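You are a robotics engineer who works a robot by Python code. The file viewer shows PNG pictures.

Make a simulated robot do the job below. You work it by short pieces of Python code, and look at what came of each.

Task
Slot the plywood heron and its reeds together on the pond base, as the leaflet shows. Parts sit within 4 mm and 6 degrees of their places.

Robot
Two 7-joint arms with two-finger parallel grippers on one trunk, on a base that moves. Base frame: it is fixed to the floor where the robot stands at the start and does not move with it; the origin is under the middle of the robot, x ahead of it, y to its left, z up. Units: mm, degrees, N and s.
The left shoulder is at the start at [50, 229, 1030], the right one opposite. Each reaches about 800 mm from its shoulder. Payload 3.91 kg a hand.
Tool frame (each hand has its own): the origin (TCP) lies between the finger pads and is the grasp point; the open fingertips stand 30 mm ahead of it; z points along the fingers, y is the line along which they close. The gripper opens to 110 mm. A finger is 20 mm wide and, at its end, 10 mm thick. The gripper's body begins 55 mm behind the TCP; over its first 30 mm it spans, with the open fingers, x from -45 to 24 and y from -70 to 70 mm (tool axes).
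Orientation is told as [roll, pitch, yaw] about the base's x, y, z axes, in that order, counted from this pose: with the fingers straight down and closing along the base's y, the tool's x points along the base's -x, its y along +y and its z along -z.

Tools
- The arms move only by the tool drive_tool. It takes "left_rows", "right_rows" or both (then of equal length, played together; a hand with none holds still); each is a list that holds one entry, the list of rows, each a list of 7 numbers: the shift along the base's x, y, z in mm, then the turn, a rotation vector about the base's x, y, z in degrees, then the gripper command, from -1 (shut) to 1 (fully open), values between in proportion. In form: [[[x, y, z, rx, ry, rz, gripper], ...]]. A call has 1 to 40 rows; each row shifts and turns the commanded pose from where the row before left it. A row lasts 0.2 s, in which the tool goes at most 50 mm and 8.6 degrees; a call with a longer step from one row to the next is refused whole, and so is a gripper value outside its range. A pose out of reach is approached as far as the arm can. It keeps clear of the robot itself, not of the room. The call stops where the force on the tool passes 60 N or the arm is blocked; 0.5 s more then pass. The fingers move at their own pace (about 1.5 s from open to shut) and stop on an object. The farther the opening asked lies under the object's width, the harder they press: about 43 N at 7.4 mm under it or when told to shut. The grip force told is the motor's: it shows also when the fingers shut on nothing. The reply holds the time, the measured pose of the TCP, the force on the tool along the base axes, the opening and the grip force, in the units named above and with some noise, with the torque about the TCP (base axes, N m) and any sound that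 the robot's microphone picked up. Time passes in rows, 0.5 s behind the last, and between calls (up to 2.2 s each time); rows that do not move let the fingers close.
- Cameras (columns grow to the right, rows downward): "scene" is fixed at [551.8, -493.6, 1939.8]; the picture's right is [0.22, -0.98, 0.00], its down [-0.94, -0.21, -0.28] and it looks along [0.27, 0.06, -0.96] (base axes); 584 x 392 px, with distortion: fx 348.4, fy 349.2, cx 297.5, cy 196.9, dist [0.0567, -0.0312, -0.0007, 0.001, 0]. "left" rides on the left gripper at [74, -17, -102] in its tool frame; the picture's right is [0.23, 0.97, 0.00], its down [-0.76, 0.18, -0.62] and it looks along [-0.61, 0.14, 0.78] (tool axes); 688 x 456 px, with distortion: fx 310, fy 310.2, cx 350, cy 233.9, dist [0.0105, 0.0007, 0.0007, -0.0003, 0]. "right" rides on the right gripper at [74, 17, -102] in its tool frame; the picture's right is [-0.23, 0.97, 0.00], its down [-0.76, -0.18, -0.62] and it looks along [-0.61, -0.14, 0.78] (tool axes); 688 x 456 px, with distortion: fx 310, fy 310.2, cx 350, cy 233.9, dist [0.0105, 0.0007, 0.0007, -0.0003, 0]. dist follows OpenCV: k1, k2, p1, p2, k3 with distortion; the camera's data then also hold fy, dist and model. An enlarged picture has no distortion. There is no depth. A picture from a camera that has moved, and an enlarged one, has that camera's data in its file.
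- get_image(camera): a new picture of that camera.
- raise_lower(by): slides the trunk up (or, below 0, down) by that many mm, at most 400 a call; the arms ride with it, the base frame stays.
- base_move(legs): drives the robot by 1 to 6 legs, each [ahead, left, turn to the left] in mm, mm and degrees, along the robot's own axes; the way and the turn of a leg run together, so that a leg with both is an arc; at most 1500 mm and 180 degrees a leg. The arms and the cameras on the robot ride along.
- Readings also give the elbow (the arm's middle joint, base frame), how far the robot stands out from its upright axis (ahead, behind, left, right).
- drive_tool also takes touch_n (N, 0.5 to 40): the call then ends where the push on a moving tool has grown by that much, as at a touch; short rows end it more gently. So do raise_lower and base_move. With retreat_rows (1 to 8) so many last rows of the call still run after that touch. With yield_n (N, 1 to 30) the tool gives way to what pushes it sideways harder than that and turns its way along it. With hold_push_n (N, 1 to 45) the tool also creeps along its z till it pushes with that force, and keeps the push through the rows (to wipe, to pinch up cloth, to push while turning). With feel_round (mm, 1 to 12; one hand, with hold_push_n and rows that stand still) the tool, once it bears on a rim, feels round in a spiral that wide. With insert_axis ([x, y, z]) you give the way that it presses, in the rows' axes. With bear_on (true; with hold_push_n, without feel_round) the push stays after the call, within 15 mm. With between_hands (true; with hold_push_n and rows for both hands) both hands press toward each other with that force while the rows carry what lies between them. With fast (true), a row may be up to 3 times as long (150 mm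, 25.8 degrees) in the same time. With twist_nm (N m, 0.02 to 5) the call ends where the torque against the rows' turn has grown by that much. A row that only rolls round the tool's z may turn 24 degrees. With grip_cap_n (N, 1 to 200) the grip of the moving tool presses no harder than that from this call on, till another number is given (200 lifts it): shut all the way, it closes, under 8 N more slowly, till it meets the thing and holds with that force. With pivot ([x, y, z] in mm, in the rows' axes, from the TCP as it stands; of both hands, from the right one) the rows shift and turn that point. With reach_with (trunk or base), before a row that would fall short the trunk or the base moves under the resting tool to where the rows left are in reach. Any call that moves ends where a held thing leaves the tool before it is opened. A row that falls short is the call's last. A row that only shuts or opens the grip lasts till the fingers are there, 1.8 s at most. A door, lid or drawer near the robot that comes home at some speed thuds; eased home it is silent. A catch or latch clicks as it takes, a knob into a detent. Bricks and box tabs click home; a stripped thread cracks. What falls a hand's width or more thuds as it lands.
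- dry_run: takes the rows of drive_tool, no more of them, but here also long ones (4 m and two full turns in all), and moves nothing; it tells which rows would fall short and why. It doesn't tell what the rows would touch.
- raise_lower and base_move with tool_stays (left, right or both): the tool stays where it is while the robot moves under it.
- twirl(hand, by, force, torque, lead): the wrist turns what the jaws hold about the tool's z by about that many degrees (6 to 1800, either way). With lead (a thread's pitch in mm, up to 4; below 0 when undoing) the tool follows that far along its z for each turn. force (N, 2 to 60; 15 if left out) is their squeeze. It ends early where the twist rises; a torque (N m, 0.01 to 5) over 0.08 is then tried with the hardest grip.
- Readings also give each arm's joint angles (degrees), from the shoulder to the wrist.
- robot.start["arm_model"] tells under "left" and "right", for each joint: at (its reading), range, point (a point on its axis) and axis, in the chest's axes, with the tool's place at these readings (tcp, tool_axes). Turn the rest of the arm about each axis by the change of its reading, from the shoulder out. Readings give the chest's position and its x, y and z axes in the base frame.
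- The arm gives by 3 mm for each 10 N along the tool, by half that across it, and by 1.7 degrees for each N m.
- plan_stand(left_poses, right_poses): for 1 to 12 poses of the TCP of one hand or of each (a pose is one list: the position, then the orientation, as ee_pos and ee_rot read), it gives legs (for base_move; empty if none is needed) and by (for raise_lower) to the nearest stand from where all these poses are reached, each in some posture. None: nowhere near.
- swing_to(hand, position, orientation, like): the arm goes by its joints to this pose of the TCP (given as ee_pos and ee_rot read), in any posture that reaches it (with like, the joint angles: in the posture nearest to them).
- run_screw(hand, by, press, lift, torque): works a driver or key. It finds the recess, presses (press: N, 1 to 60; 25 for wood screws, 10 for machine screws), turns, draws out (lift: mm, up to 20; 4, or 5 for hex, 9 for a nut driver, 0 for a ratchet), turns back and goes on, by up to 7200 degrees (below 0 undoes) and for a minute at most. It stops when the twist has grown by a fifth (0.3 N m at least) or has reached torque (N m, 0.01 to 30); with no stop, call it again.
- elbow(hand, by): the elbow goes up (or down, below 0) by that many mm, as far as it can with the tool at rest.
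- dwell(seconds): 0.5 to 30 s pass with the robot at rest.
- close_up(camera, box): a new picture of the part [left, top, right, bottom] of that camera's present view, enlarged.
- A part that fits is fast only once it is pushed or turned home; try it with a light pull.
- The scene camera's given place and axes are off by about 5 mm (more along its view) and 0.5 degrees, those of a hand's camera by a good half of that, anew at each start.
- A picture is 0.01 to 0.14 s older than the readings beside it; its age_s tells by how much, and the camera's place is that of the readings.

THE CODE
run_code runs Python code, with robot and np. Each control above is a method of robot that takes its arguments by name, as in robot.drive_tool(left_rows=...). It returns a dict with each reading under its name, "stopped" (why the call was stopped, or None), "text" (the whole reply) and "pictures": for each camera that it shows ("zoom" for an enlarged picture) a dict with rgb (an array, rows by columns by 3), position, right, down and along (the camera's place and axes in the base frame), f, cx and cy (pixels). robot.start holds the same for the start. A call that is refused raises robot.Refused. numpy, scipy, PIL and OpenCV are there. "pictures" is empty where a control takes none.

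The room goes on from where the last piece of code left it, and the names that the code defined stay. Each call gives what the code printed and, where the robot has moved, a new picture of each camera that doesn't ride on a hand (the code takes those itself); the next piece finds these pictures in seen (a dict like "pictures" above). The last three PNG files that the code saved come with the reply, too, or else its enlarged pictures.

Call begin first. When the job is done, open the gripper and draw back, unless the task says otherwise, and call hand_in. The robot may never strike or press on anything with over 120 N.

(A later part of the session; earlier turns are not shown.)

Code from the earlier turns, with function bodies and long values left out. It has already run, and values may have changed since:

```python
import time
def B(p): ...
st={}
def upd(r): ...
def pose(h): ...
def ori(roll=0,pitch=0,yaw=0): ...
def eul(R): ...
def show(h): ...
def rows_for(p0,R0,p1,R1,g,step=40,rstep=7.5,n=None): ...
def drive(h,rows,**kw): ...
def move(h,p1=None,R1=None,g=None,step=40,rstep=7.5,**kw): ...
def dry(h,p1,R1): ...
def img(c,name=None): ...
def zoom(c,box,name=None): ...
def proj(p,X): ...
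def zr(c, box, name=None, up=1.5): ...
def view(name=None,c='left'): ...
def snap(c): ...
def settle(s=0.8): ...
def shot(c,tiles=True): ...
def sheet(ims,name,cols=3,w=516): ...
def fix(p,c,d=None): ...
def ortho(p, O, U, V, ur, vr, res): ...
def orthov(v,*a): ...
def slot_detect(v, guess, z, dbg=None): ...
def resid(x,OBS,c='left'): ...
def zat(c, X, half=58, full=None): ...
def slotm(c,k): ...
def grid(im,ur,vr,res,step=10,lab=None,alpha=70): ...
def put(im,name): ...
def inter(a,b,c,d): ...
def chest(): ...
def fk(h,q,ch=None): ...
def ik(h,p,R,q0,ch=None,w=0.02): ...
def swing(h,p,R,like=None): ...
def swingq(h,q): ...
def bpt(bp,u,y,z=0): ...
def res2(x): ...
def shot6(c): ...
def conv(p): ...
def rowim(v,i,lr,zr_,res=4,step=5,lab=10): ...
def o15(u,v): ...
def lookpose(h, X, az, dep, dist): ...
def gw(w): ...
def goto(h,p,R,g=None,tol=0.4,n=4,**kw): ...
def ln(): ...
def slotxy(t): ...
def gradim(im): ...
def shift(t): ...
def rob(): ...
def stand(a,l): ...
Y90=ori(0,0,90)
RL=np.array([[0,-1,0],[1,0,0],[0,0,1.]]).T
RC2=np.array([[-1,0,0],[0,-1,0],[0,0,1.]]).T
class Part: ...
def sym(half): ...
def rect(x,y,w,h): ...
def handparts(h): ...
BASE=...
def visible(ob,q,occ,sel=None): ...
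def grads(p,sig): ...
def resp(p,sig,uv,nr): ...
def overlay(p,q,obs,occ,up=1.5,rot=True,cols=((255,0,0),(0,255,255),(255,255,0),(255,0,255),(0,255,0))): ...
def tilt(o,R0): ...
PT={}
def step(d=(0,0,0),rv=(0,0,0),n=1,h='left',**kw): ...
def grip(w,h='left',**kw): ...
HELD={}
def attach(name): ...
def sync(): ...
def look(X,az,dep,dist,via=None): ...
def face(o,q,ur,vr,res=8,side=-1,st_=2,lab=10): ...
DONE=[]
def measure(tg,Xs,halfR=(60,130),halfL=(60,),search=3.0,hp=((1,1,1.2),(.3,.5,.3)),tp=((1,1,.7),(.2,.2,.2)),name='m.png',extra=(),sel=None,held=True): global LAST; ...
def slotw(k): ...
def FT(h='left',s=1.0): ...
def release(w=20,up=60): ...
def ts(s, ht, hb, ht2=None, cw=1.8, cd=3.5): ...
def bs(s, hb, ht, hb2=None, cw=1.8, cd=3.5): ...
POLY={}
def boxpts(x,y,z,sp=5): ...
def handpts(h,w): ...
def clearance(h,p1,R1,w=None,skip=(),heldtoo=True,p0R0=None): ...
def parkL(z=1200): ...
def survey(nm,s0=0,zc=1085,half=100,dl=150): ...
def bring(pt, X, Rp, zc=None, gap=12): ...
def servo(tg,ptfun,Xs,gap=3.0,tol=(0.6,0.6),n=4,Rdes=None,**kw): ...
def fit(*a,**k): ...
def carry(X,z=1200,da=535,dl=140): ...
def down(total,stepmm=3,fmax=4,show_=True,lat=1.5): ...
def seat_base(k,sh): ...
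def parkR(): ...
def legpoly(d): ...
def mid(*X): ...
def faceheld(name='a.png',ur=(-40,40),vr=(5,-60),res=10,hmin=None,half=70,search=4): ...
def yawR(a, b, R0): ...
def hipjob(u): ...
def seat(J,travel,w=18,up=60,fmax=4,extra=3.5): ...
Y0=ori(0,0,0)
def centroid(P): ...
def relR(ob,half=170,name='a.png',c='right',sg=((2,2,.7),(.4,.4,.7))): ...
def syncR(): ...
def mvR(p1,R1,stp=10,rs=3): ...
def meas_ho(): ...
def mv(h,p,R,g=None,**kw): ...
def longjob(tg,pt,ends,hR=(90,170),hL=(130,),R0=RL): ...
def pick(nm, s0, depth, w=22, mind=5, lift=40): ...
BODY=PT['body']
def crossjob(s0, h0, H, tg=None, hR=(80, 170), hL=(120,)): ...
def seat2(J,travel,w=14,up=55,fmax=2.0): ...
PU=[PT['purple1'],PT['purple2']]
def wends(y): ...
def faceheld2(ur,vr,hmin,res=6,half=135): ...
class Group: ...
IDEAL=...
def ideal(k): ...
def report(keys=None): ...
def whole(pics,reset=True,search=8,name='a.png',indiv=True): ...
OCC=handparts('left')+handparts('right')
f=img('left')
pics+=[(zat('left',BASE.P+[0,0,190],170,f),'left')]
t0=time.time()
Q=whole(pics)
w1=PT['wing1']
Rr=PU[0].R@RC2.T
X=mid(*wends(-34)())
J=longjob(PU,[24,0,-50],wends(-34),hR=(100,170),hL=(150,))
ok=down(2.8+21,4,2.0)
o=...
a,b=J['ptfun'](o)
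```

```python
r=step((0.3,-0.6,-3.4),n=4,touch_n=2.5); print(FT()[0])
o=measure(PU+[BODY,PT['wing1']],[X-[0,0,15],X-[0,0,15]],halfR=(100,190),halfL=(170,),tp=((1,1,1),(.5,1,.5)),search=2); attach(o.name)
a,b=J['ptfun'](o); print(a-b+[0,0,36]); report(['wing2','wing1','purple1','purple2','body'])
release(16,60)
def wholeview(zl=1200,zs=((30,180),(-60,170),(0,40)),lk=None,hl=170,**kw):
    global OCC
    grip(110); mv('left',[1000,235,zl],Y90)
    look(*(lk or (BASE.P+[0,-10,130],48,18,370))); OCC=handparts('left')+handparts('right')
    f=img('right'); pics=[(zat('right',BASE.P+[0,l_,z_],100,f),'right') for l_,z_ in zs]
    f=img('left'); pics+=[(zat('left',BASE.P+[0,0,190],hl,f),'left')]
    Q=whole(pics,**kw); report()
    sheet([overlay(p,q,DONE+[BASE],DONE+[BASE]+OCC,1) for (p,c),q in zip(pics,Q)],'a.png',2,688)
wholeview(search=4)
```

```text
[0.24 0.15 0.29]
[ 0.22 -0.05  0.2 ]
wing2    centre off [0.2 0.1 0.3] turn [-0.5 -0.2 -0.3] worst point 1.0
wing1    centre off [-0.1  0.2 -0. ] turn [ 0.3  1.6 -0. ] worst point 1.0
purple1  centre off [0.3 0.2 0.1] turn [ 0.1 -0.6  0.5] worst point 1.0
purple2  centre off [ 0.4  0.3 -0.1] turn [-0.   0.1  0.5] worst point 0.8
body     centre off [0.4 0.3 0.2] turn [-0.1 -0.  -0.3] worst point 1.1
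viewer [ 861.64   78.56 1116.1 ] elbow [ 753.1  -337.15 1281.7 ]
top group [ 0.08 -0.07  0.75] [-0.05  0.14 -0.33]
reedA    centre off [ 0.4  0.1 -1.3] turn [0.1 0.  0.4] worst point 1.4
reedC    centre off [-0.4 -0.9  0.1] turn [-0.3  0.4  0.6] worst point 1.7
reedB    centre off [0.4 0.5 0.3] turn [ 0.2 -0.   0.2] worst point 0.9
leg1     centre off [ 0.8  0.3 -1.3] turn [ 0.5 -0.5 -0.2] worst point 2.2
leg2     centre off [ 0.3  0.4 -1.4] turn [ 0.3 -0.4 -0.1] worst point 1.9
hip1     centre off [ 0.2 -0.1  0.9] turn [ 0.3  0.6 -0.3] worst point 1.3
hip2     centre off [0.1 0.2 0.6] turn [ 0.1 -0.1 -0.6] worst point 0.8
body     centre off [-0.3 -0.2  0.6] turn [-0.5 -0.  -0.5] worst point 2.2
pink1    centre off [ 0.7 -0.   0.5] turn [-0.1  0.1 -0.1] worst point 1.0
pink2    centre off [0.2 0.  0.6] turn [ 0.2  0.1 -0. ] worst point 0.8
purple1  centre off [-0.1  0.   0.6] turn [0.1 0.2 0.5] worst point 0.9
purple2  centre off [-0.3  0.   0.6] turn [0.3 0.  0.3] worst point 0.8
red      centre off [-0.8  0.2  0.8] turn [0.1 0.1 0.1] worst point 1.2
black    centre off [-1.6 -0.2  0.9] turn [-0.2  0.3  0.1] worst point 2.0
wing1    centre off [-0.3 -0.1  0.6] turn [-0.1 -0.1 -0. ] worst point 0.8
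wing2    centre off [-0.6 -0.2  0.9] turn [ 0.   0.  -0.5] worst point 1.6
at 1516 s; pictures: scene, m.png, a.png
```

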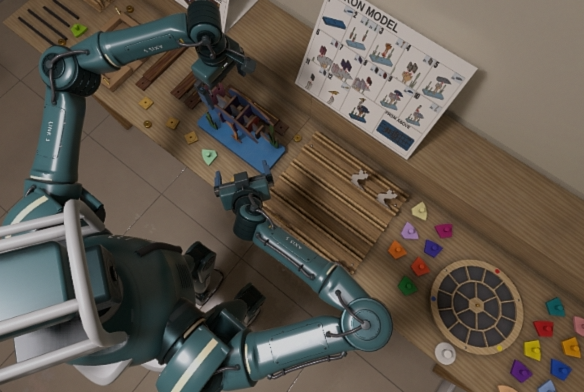

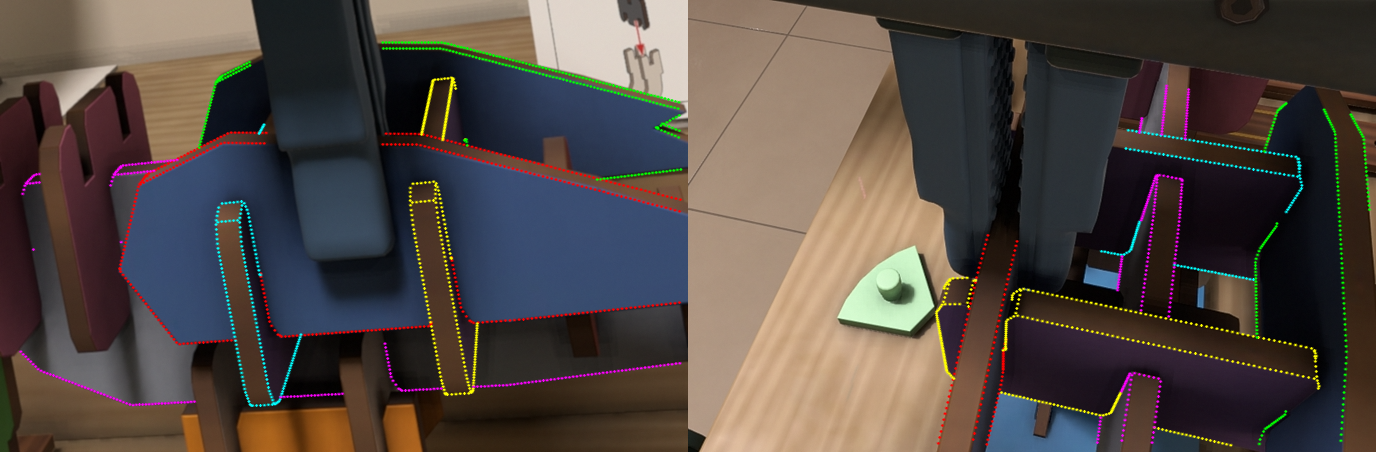

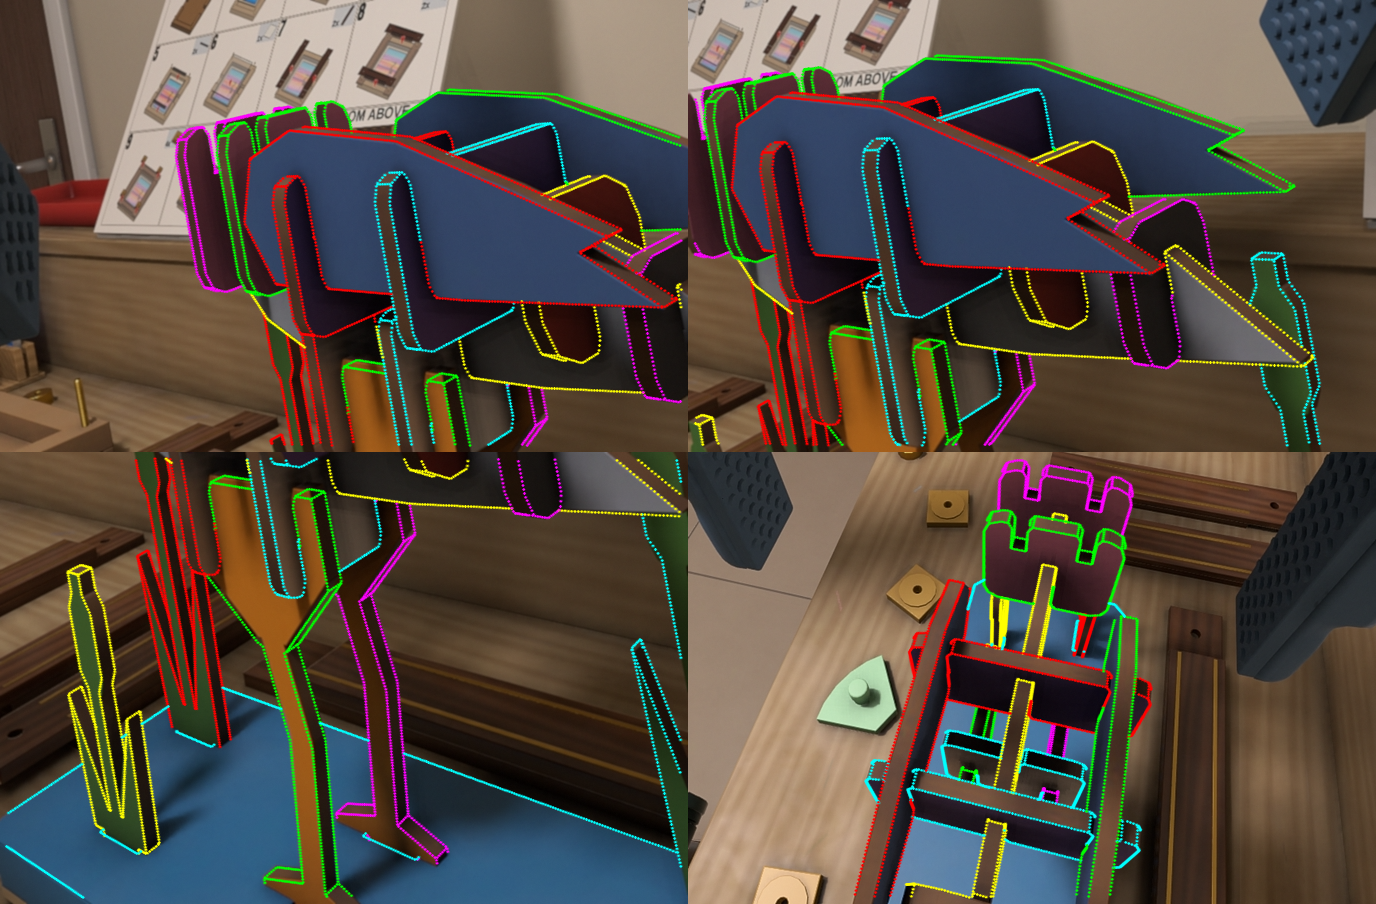

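```python
for o in DONE: o.P,o.R=ideal(o.name)
parkR(); parkL(); upd(robot.raise_lower(by=68)); print(st['trunk travel left (down, up)'],chest()[0])
def parkR():
    r0=rob(); p,R=pose('right')
    if p[0]>r0[0]+400: mv('right',[r0[0]+385,p[1]-30,p[2]+30],R,mind=8)
    mv('right',[r0[0]+385,r0[1]-110,1240],ori(0,-22,45))
survey('neck1')
assert pick('neck1',0,36); HELD['R']=Y90.T@RL
PK=[PT['pink1'],PT['pink2']]
def nends(y): return lambda:[p.w([-y,0,0]) for p in PK]
X=mid(*nends(14)()); print(X); carry(X,z=1220,da=510,dl=160); bring([4,0,-150],X,RL,gap=15)
look(X+[0,0,45],18,14,300)
o,Q=faceheld2((-40,50),(-90,-156),-122,10,half=70)
```

```text
[-493.0, 10.0] [ 464.9    71.22 1271.3 ]
stand [ 560.56 -295.81   -0.24] None
neck1 [1104.06 -154.18 1004.99] [ 0.1  -0.03  0.02]
at [-2.99 -0.04 -1.22]
gripped 5.4 [ 2.25 -0.7   0.33]
lifted 5.4 [-0.01  0.04  0.09]
[1021.52  324.17 1095.87]
stand [513.43 159.37  -0.24] None
viewer [ 867.05  264.12 1218.7 ] elbow [ 795.33  -44.29 1476.4 ]
fit [('right', 'neck1', 164, 200, 0.13), ('left', 'neck1', 246, 256, 0.08)] cam [-0.71  0.63 -0.05 -0.02 -0.05 -0.   -0.94  0.03 -0.29 -0.   -0.13  0.02]
[-0.64  1.51 -4.57] [-0.09  0.17  0.09] [ 0.2   0.1  90.06]
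at 1559 s; pictures: scene, p.png, a.png
```

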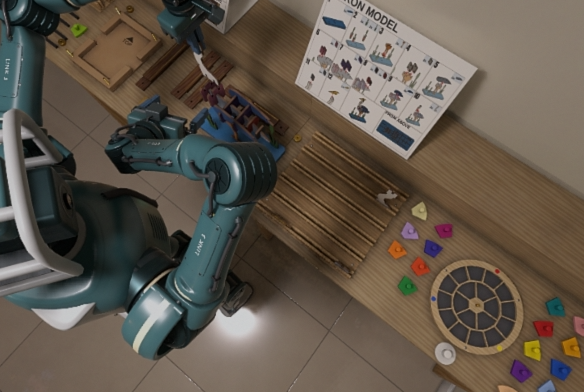

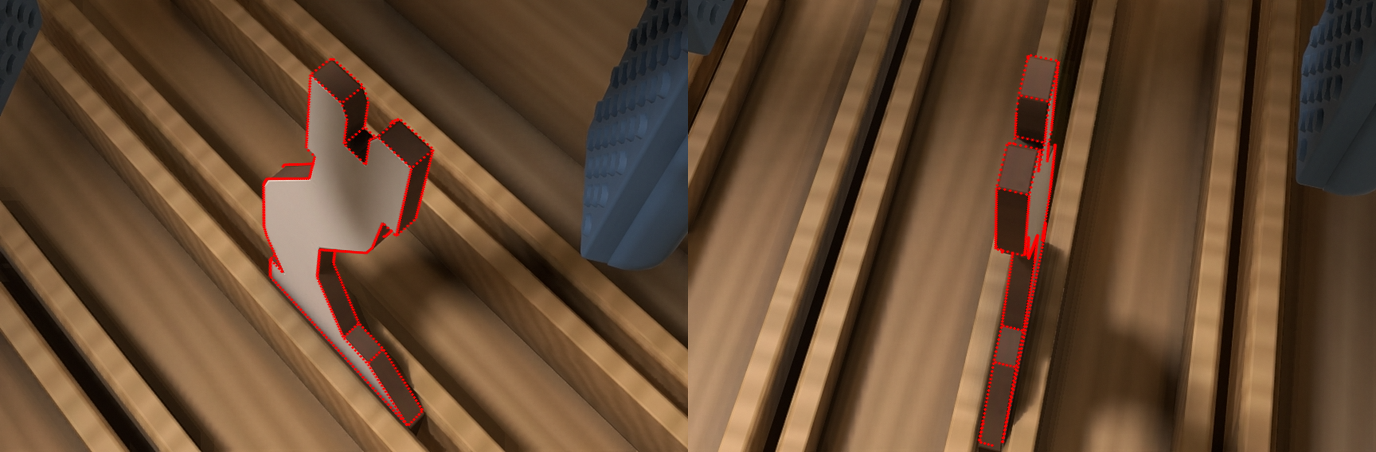

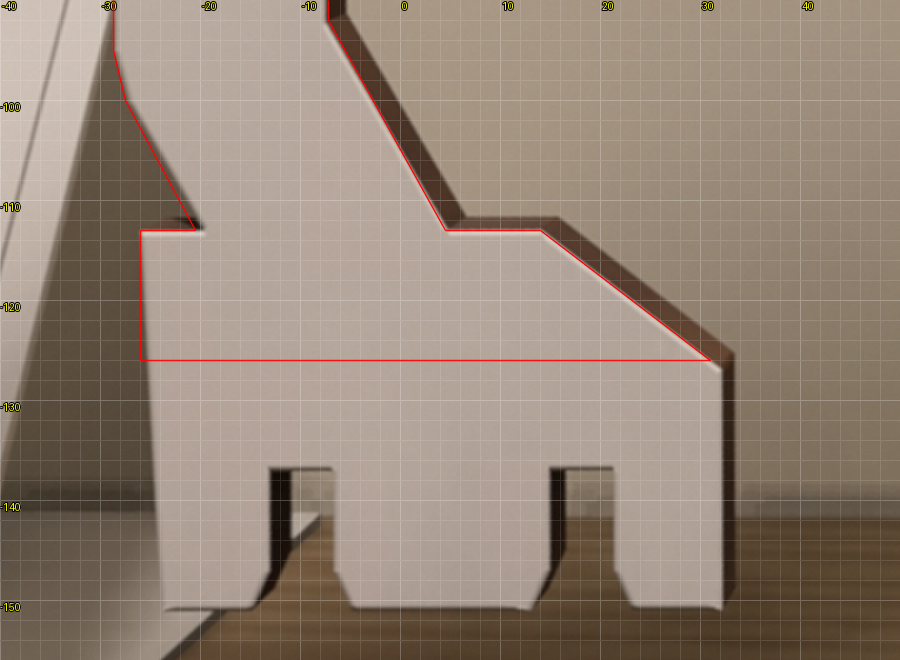

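```python
POLY['neck']=[(-14,0)]+ts(0,0,-14)+[(14,0),(14,-30.5),(10,-30.5),(8.5,-46),(7.2,-51),(-7.2,-74),(-7.2,-92),(4.6,-113),(14,-113),(32,-127),(32,-151)]+bs(18,-151,-137)+bs(-10,-151,-137)+[(-24,-151),(-26,-113),(-19.9,-113),(-27.5,-100),(-28.7,-95),(-28.7,-70),(-27.5,-65),(-12.5,-43),(-11.2,-30.5),(-14,-30.5)]
for k in('neck1','neck2'): PT[k].shape(POLY['neck'])
IDEAL['neck1']=(-70,14,340.1,RL); IDEAL['neck2']=(-70,-14,340.1,RL)
HELD['p'][1]=0.5
J=longjob(PK,[4,0,-151],nends(14),hR=(80,170),hL=(90,)); J['Xs'][1]=X+[0,0,40]; J['Rdes']=lambda:BODY.R; J['tg']=PK+[BODY]
bring([4,0,-151],X,RL,gap=7); look(X+[0,0,30],20,22,290)
print(servo(**J),nends(14)())
```

```text
viewer [ 890.87  270.07 1225.1 ] elbow [ 800.71  -62.64 1470.5 ]
off [-1.42  0.59  7.42] turn needed [ 0.05  0.09 -0.2 ]
off [0.26 0.02 2.81] turn needed [ 0.03  0.1  -0.25]
True [array([1022.73,  337.82, 1095.22]), array([1022.28,  309.74, 1095.36])]
at 1564 s; pictures: scene, m.png
```

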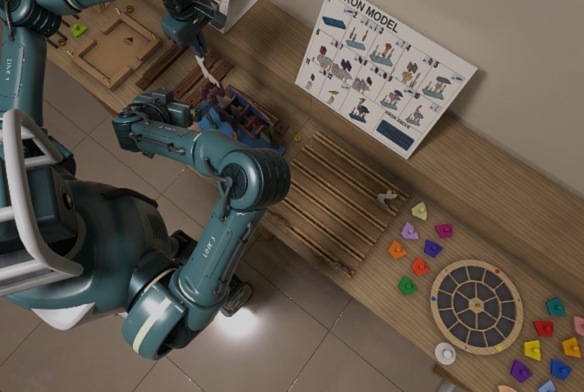

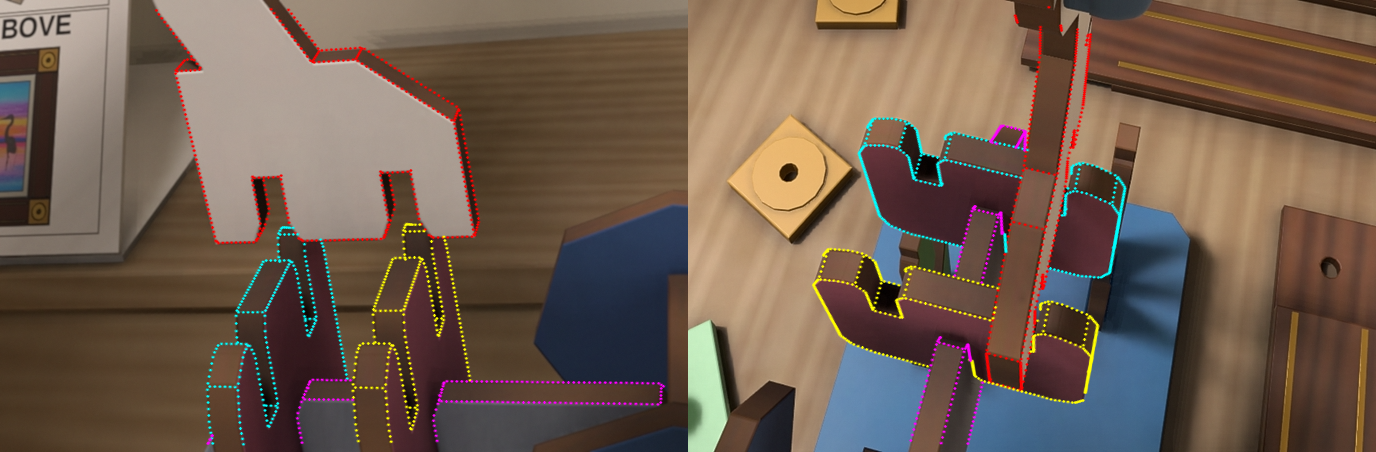

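```python
print(seat2(J,32,w=44,up=50))
def upper(name='a.png',search=8,tg=None,half=(110,150)):
    settle(0.6); oc=DONE+[BASE]+handparts('left')+handparts('right'); c=BODY.w([-66,0,70]); f=img('right')
    pics=[(zat('right',c+[0,0,30],half[0],f),'right'),(zat('right',c-[0,0,50],half[0],f),'right'),(zat('left',c,half[1]),'left')]
    Q=fit(pics,tg,oc,[((2,1,.7),(.5,2,.6))]*len(tg),search=search); report([o.name for o in tg])
    sheet([overlay(p,q,tg,oc,1) for (p,c),q in zip(pics,Q)],name,3,516)
upper(tg=[PT['neck1'],BODY]+PK)
```

```text
4:3.6(0.2,-0.3,-0.1) 8:8.2(-0.1,0.0,-0.3) 12:12.2(-0.3,0.2,-0.2) 16:15.4(-0.2,0.2,-0.4) 20:19.0(0.3,-0.1,-0.1) 24:22.6(0.2,0.3,-0.3) 28:27.7(0.1,-0.1,-0.4) 32:32.6(-0.1,-0.1,-0.1) 33:32.5(0.3,0.1,-0.1)
seat [ 0.32 -0.2   2.57] [-0.11 -0.18  0.33] body [ -0.13  -0.45 198.3 ] [ 0.04  0.01 -0.52]
2:2.4(0.2,0.3,-0.2)
seat [ 0.26 -0.21  0.49] [-0.17 -0.16  0.33] body [  0.11  -0.72 198.3 ] [ 0.08  0.09 -0.51]
after [-0.34 -0.15  0.1 ] [0.22 0.93 0.45] body [ -0.23  -0.48 198.33] [ 0.   -0.02 -0.53]
True
neck1    centre off [ 4.4 -0.8 -1.3] turn [-0.1  2.   0.1] worst point 7.3
body     centre off [ 0.3 -0.3 -0.9] turn [ 0.   0.1 -0.6] worst point 1.8
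pink1    centre off [ 2.  -0.3 -1. ] turn [ 0.2  1.5 -0.9] worst point 3.3
pink2    centre off [ 1.7 -0.4 -0.8] turn [ 0.1  1.5 -0.9] worst point 3.0
at 1586 s; pictures: scene, m.png, a.png
```

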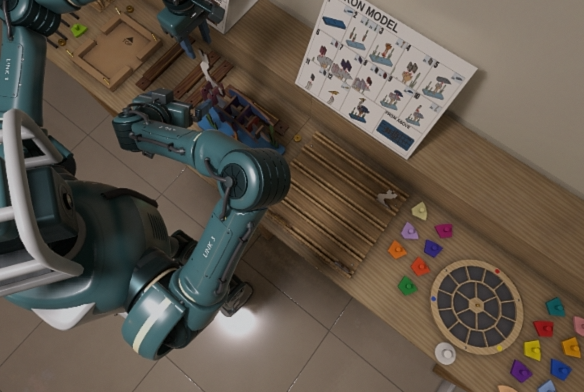

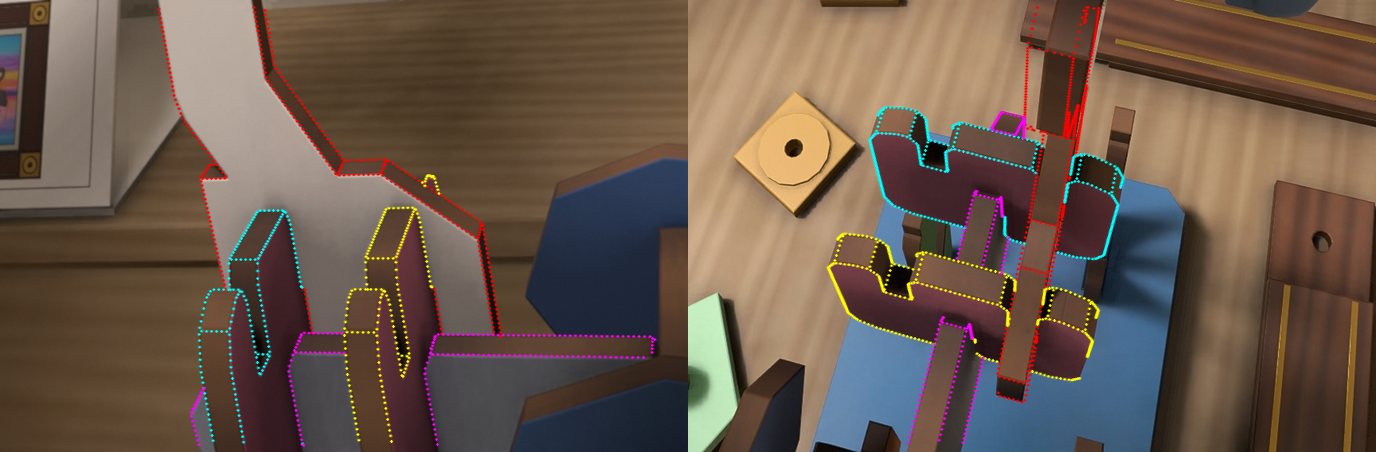

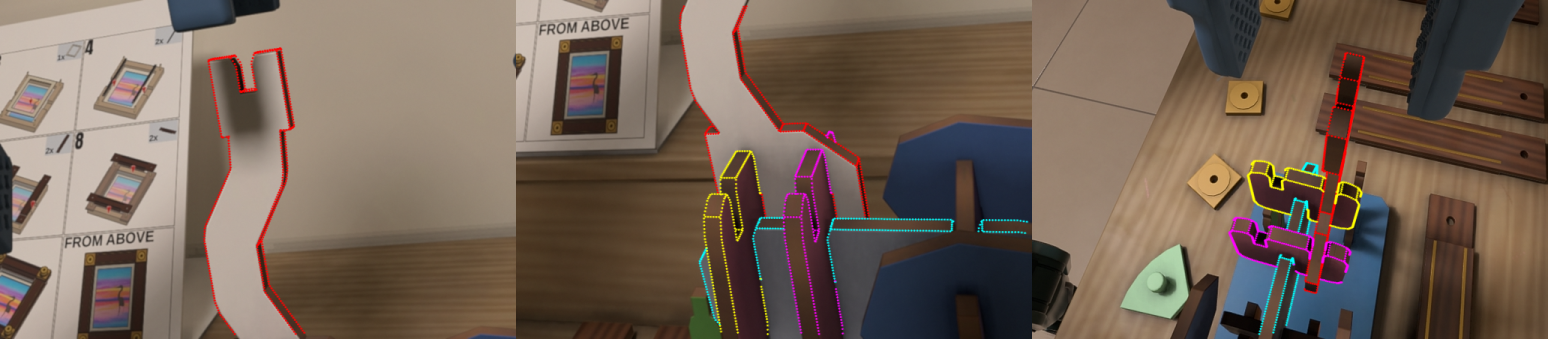

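```python
parkR(); parkL(1270); survey('neck2')
assert pick('neck2',0,29); HELD['R']=Y90.T@RL
X=mid(*nends(-14)()); print(X); carry(X,z=1260,da=490,dl=160); bring([4,0,-151],X,RL,gap=9)
look(X+[0,0,30],20,22,285)
J=longjob(PK,[4,0,-151],nends(-14),hR=(80,170),hL=(90,)); J['Xs'][1]=X+[0,0,40]; J['Rdes']=lambda:RL; J['tg']=PK+[BODY]
print(servo(search=4,**J),nends(-14)(),ideal('neck2')[0])
```

```text
stand [ 568.44 -399.54   -0.04] None
neck2 [1105.51 -252.77 1005.32] [ 0.17 -0.11  0.  ]
at [-0.18  0.53 -1.55]
gripped 5.2 [ 0.15 -0.08  0.05]
lifted 5.2 [ 0.02  0.05 -0.3 ]
[ 996.17  323.97 1095.26]
stand [507.9  173.79  -0.14] None
Traceback (most recent call last):
  File "code113", line 4, in <module>
    X=mid(*nends(-14)()); print(X); carry(X,z=1260,da=490,dl=160); bring([4,0,-151],X,RL,gap=9)
                                                                   ~~~~~^^^^^^^^^^^^^^^^^^^^^^^
  File "code54", line 20, in bring
    mv('left',[p[0],p[1],zc],R); mv('left',p,R,mind=5,step=20); settle(0.5)
    ~~^^^^^^^^^^^^^^^^^^^^^^^^^
  File "code89", line 4, in mv
    r=_mv(h,p,R,g,**kw)
  File "code53", line 55, in mv
    if c[0]<mind: raise RuntimeError('too near: %s %s'%(c,p))
                  ^^^^^^^^^^^^^^^^^^^^^^^^^^^^^^^^^^^^^^^^^^^
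RuntimeError: too near: (11.6, 'pink2') [ 996.17  328.55 1259.1 ]
at 1624 s; pictures: scene, p.png
```

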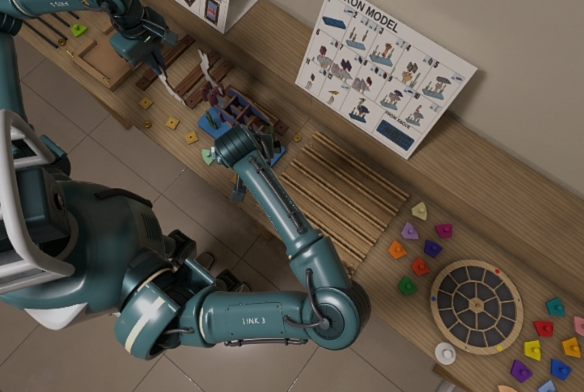

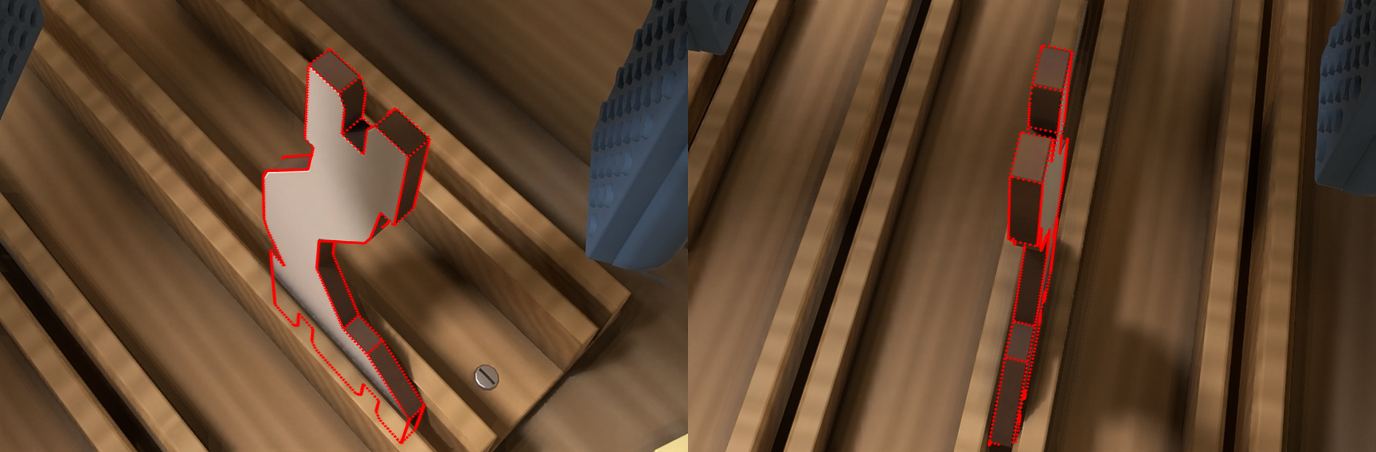

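```python
bring([4,0,-151],X,RL,gap=9,zc=1275)
look(X+[0,0,30],20,22,285)
J=longjob(PK,[4,0,-151],nends(-14),hR=(80,170),hL=(90,)); J['Xs'][1]=X+[0,0,40]; J['Rdes']=lambda:RL; J['tg']=PK+[BODY]
print(servo(search=4,**J),nends(-14)(),ideal('neck2')[0])
```

```text
viewer [ 865.48  272.43 1220.7 ] elbow [ 787.43  -55.49 1474.4 ]
off [-1.94 -0.39  8.  ] turn needed [-0.02 -0.06  0.24]
off [ 0.19 -0.32  3.53] turn needed [-0.12  0.03  0.17]
True [array([ 995.9 ,  337.74, 1095.56]), array([ 995.67,  309.66, 1095.84])] [ 993.38  328.06 1214.84]
at 1632 s; pictures: scene, m.png
```

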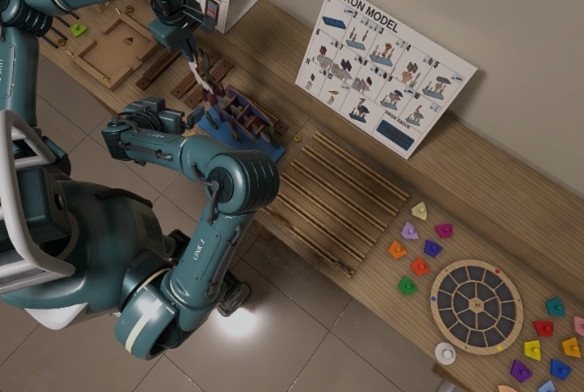

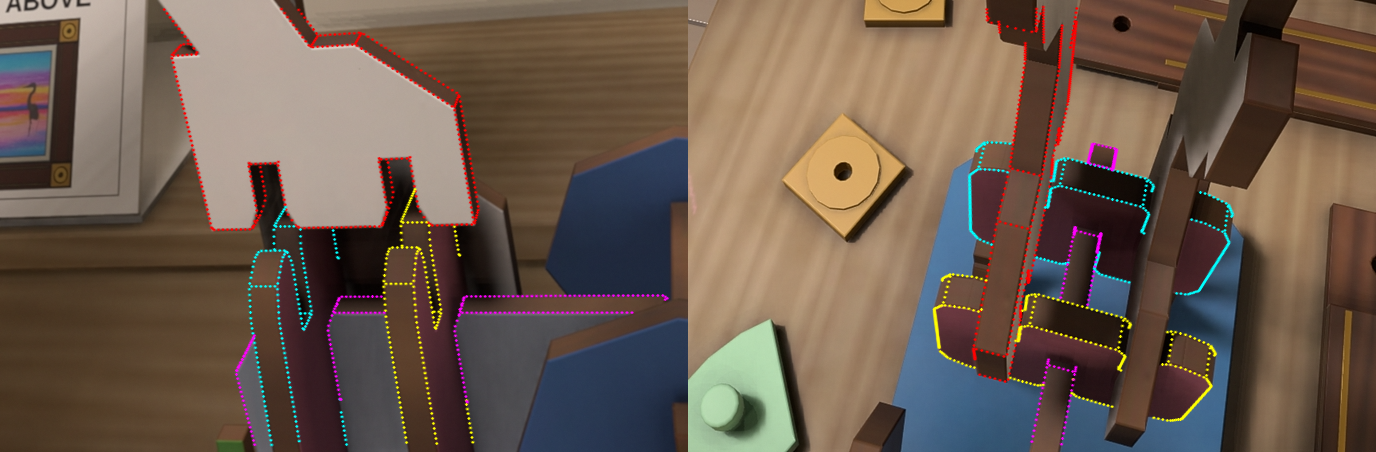

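```python
ok=down(3.5+19,4,2.0)
if ok:
    for i in range(3):
        r=step((-0.6,0,-3.6),n=4,touch_n=3); F,M=FT(s=0.6); print(pose('left')[0],F)
        if r['stopped'] or np.abs(F).max()>2: break
for k in('pink1','pink2','neck1'): PT[k].P,PT[k].R=ideal(k)
for i in range(3):
    o=measure(PK+[BODY],[X-[0,0,10],X+[0,0,40]],halfR=(80,170),halfL=(110,),tp=((1.5,1,1),(.4,1,.5)),search=3); attach(o.name)
    a,b=J['ptfun'](o); e=a-b+[0,0,32]; print(e); report(['neck2','pink1','pink2','body'])
    if e[2]<1.3 or not ok: break
    ok=down(e[2]-0.5,3,2.0)
if e[2]<1.6:
    release(12,50); grip(70); upper(tg=[PT['neck1'],PT['neck2'],BODY]+PK,search=5)
```

```text
4:5.0(0.2,0.2,-0.1) 8:10.5(0.1,0.1,-0.4) 12:13.4(0.2,0.0,0.2) 16:17.4(0.2,-0.1,-0.4) 20:22.8(0.2,-0.1,-0.4) 22:24.5(-0.0,-0.2,-0.2)
[ 996.5   329.83 1223.8 ] [-0.21  0.37 -0.2 ]
[ 995.85  330.74 1220.8 ] [ 0.02 -0.43 -0.08]
[ 993.96  328.65 1217.  ] [ 0.26  0.12 -0.06]
[-0.11  0.11  1.84]
neck2    centre off [ 0.9 -0.3  1.6] turn [ 0.3 -0.3 -0.2] worst point 2.3
pink1    centre off [ 0.9 -0.2 -0.5] turn [ 0.1  1.1 -1.3] worst point 2.0
pink2    centre off [ 0.7 -0.3 -0.5] turn [-0.2  1.3 -1.3] worst point 2.0
body     centre off [-0.7 -0.6 -0.5] turn [ 0.   0.2 -0.5] worst point 2.1
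1:2.0(-0.3,-0.2,0.5)
[0.03 0.05 0.25]
neck2    centre off [ 1.3 -0.4 -0.2] turn [ 0.3 -0.3 -0.3] worst point 1.7
pink1    centre off [ 1.6 -0.3 -0.6] turn [-0.   0.4 -1.5] worst point 2.3
pink2    centre off [ 1.3 -0.5 -0.5] turn [-0.   0.1 -1.2] worst point 1.8
body     centre off [-0.3 -0.7 -0.4] turn [ 0.1  0.7 -0.7] worst point 2.3
neck1    centre off [ 1.7 -0.7 -0.6] turn [-0.1  0.  -0.6] worst point 2.3
neck2    centre off [ 1.6  0.  -0.5] turn [-0.   0.  -0.1] worst point 1.8
body     centre off [-0.  -0.5 -0.5] turn [ 0.1  0.6 -0.7] worst point 1.9
pink1    centre off [ 1.7 -0.1 -0.6] turn [ 0.1 -0.  -1.6] worst point 2.1
pink2    centre off [ 1.5 -0.3 -0.4] turn [ 0.1 -0.3 -1.2] worst point 1.9
at 1655 s; pictures: scene, m.png, a.png
```

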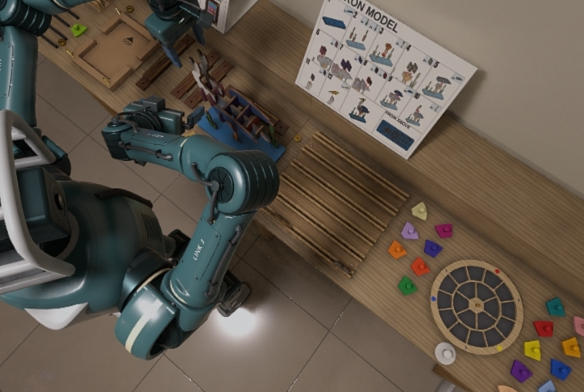

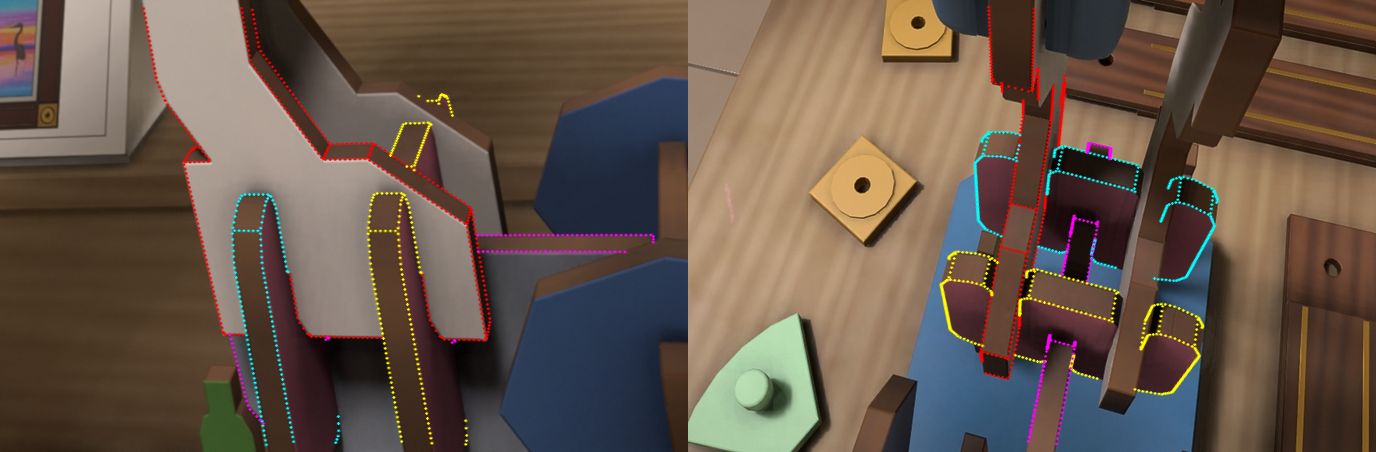

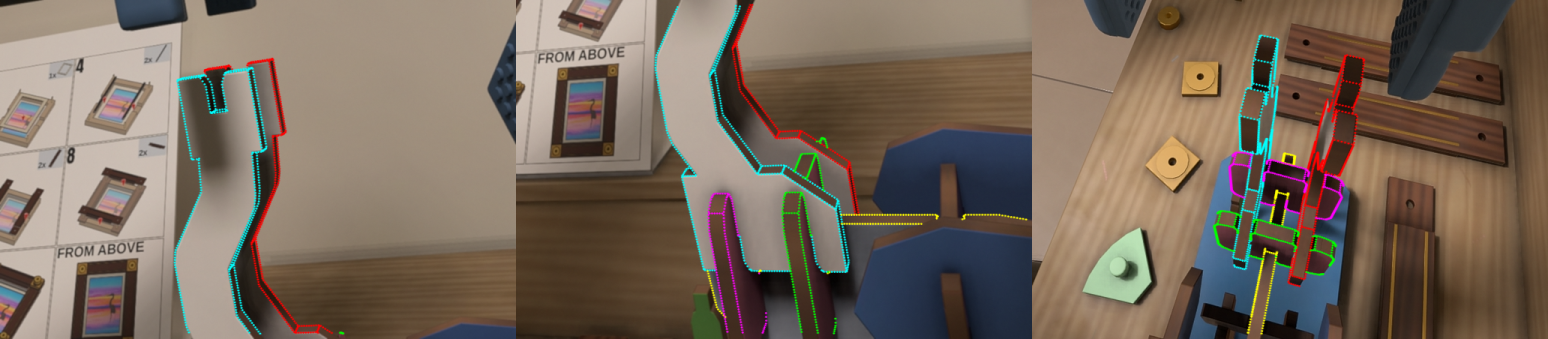

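```python
parkR(); parkL(1270); survey('headx',half=80)
assert pick('headx',0,14.5,mind=3); print(HELD['p'])
NK=[PT['neck1'],PT['neck2']]
X=mid(*[n.P for n in NK]); print(X); carry(X,z=1250,da=495,dl=170)
p=pose('left')[0]; mv('left',[p[0],p[1],1295],Y90); mv('left',[p[0],p[1],1295],Y0)
bring([0,0,-44],X,RC2,gap=15)
look(X+[0,0,20],62,14,280)
o,Q=faceheld(ur=(-33,33),vr=(5,-50),res=9,hmin=-27,half=65)
```

```text
stand [ 470.45 -408.59   -0.34] None
headx [ 864.24 -264.72  898.03] [ 0.19 -0.15  0.19]
at [ 2.8  -0.79  1.33]
gripped 5.3 [-0.12 -0.13 -0.03]
lifted 5.3 [ 0.09  0.03 -0.16]
[-0.86  0.   18.31]
[1009.09  327.8  1214.32]
stand [505.27 155.34   0.16] None
viewer [ 947.52  197.31 1306.3 ] elbow [ 796.36 -238.21 1386.2 ]
fit [('right', 'headx', 103, 109, 0.04), ('left', 'headx', 79, 84, 0.03)] cam [ 0.51 -0.32 -0.23  0.02  0.05  0.01 -0.99  0.29  0.05 -0.04 -0.13 -0.03]
[ 0.23  0.26 18.77]
at 1704 s; pictures: scene, p.png, a.png
```

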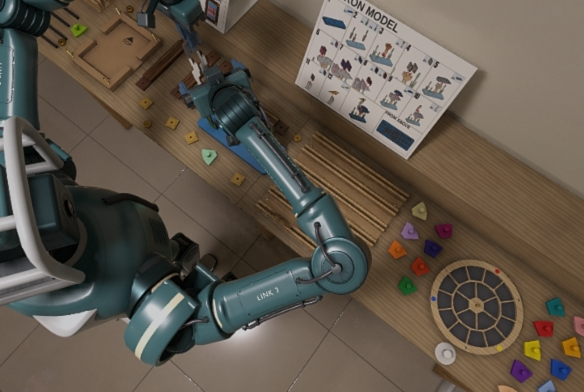

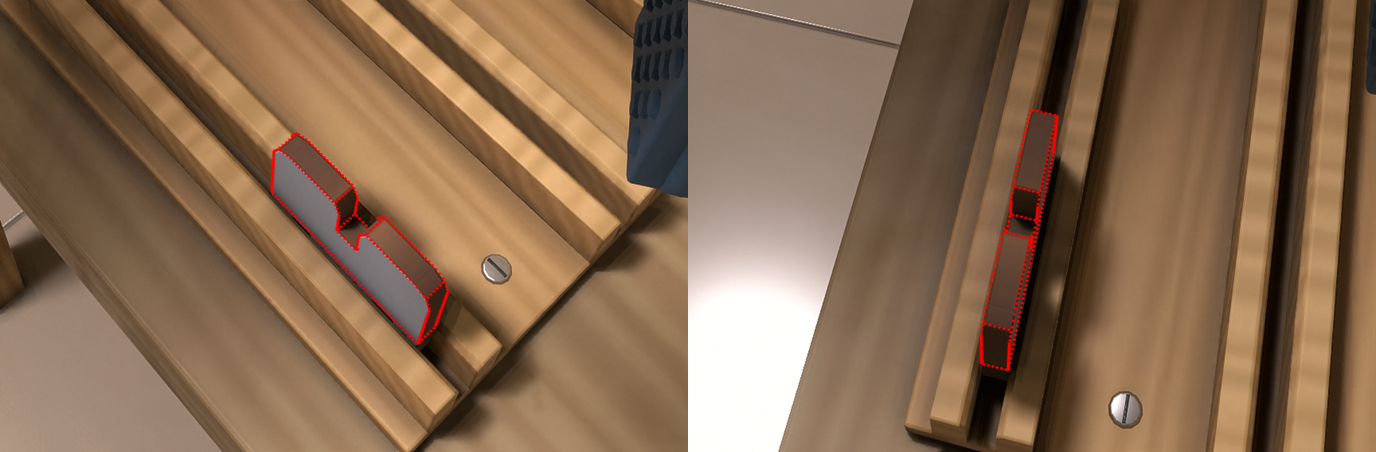

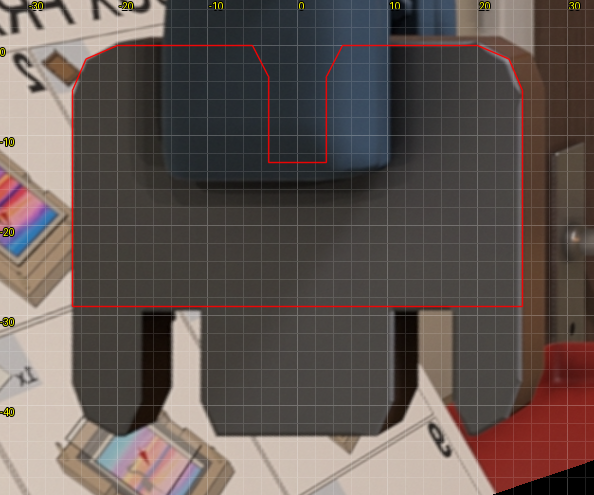

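```python
POLY['headx']=[(-25,-5),(-23.5,-1.5),(-20,0)]+ts(0,0,-13)+[(20,0),(23.5,-1.5),(25,-5),(25,-38),(23.5,-41.8),(20,-43.4)]+bs(14,-43.4,-29.4)+bs(-14,-43.4,-29.4)+[(-20,-43.4),(-23.5,-41.8),(-25,-38)]
o.shape(POLY['headx']); IDEAL['headx']=(-70,0,355.5,RC2)
J=longjob(NK,[0,0,-43.4],lambda:[n.P for n in NK],hR=(70,150),hL=(110,),R0=RC2); J['Rdes']=lambda:RC2
bring([0,0,-43.4],X,RC2,gap=6)
ok=servo(**J); print([n.P for n in NK])
if ok and abs(NK[0].P[0]-NK[1].P[0]-28)<1.5 and abs(NK[0].P[1]-NK[1].P[1])<1.6:
    print(seat2(J,28,w=24,up=45)); report(['headx','neck1','neck2'])
```

```text
off [-1.    0.69  7.24] turn needed [-0.15  0.    0.36]
off [ 0.27 -0.03  2.86] turn needed [-0.07  0.02  0.48]
[array([1023.08,  327.77, 1213.16]), array([ 994.99,  328.53, 1213.22])]
4:2.5(-0.1,-0.3,0.1) 8:7.4(-0.3,-0.3,-0.2) 12:11.0(-0.2,-0.3,-0.2) 16:14.3(-0.1,0.1,-0.5) 20:18.8(-0.3,-0.3,0.0) 24:22.6(-0.0,-0.2,-0.2) 28:27.2(-0.1,0.1,-0.1) 29:27.5(0.0,0.1,0.0)
seat [ 0.03 -0.2   2.39] [ 0.12  0.11 -0.4 ] body [  0.36  -0.75 198.65] [ 0.15  0.52 -0.64]
2:2.2(-0.0,-0.1,-0.2)
seat [0.05 0.23 0.76] [ 0.11  0.19 -0.37] body [  0.36  -0.75 198.65] [ 0.15  0.52 -0.64]
after [-0.16  0.06  0.53] [-0.16  0.1  -0.62] body [  0.36  -0.75 198.65] [ 0.15  0.52 -0.64]
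True
headx    centre off [ 1.4  0.3 -1.3] turn [-0.2  0.2 -0.6] worst point 2.1
neck1    centre off [ 1.5 -0.1 -1.9] turn [-0.2  0.2 -1.1] worst point 2.9
neck2    centre off [ 1.3  0.4 -1.8] turn [0.1 0.  0.1] worst point 2.3
at 1727 s; pictures: scene, m.png
```

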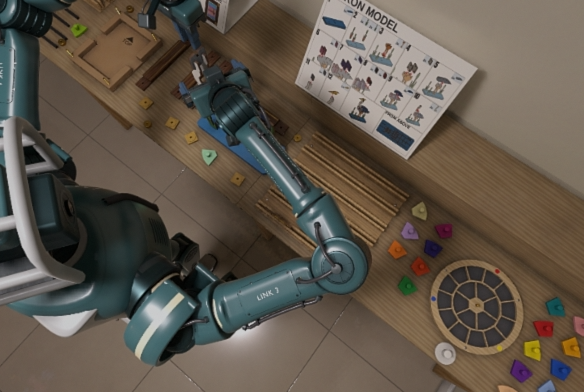

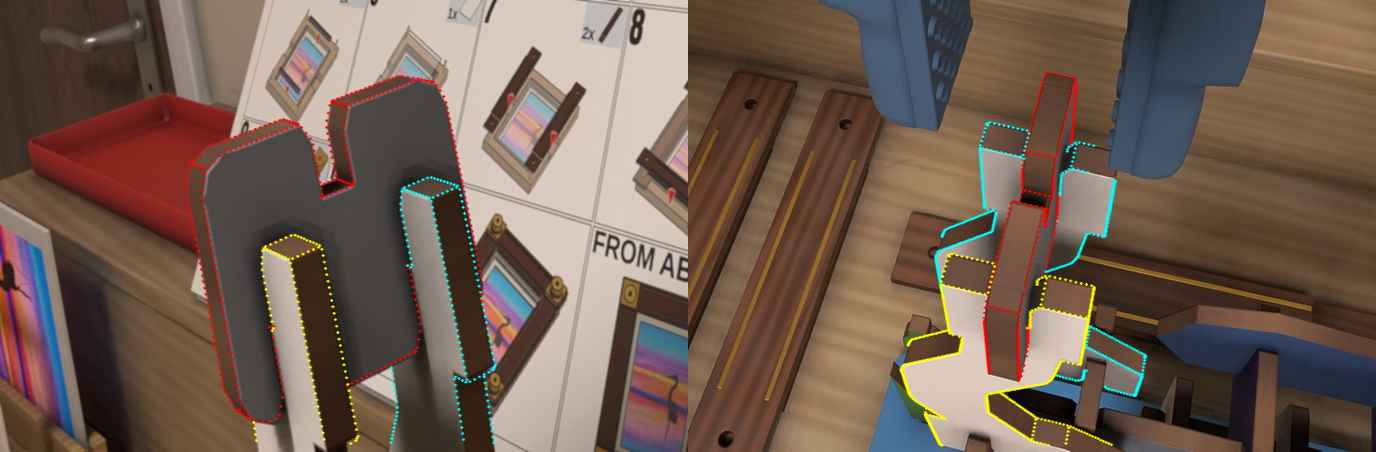

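```python
parkR(); p=pose('left')[0]; mv('left',[rob()[0]+410,rob()[1]+190,p[2]],Y0); mv('left',[rob()[0]+410,rob()[1]+190,1270],Y90)
survey('beak',half=110)
assert pick('beak',15,15.5,mind=2); print(HELD['p']); HELD['R']=Y90.T@RL
HX=PT['headx']; X=HX.P.copy(); carry(X,z=1250,da=495,dl=170)
p=pose('left')[0]; mv('left',[p[0],p[1],1300],Y90)
bring([0,0,-36],X,RL,gap=15)
look(X+[0,5,25],20,10,285)
o,Q=faceheld2((-90,55),(6,-44),-19,9,half=110)
```

```text
stand [ 473.93 -174.26    0.26] None
beak [864.16 -25.88 889.99] [-0.69 -0.13 -0.3 ]
at [-1.18 -0.45 -2.58]
gripped 5.1 [1.93 0.23 0.56]
lifted 5.1 [ 0.09 -0.06 -0.1 ]
[-14.81   0.    14.42]
stand [512.26 154.3   -0.14] None
viewer [ 864.7   275.05 1318.4 ] elbow [ 751.    -69.66 1521.6 ]
fit [('right', 'beak', 163, 169, 0.08), ('left', 'beak', 63, 67, 0.1)] cam [ 0.06 -0.32 -0.02  0.02  0.01  0.    0.3   0.21  0.11 -0.04  0.04  0.02]
[-14.83  -0.    15.04] [-0.4  -0.16 -0.16] [-0.1   0.1  89.86]
at 1771 s; pictures: scene, p.png, a.png
```

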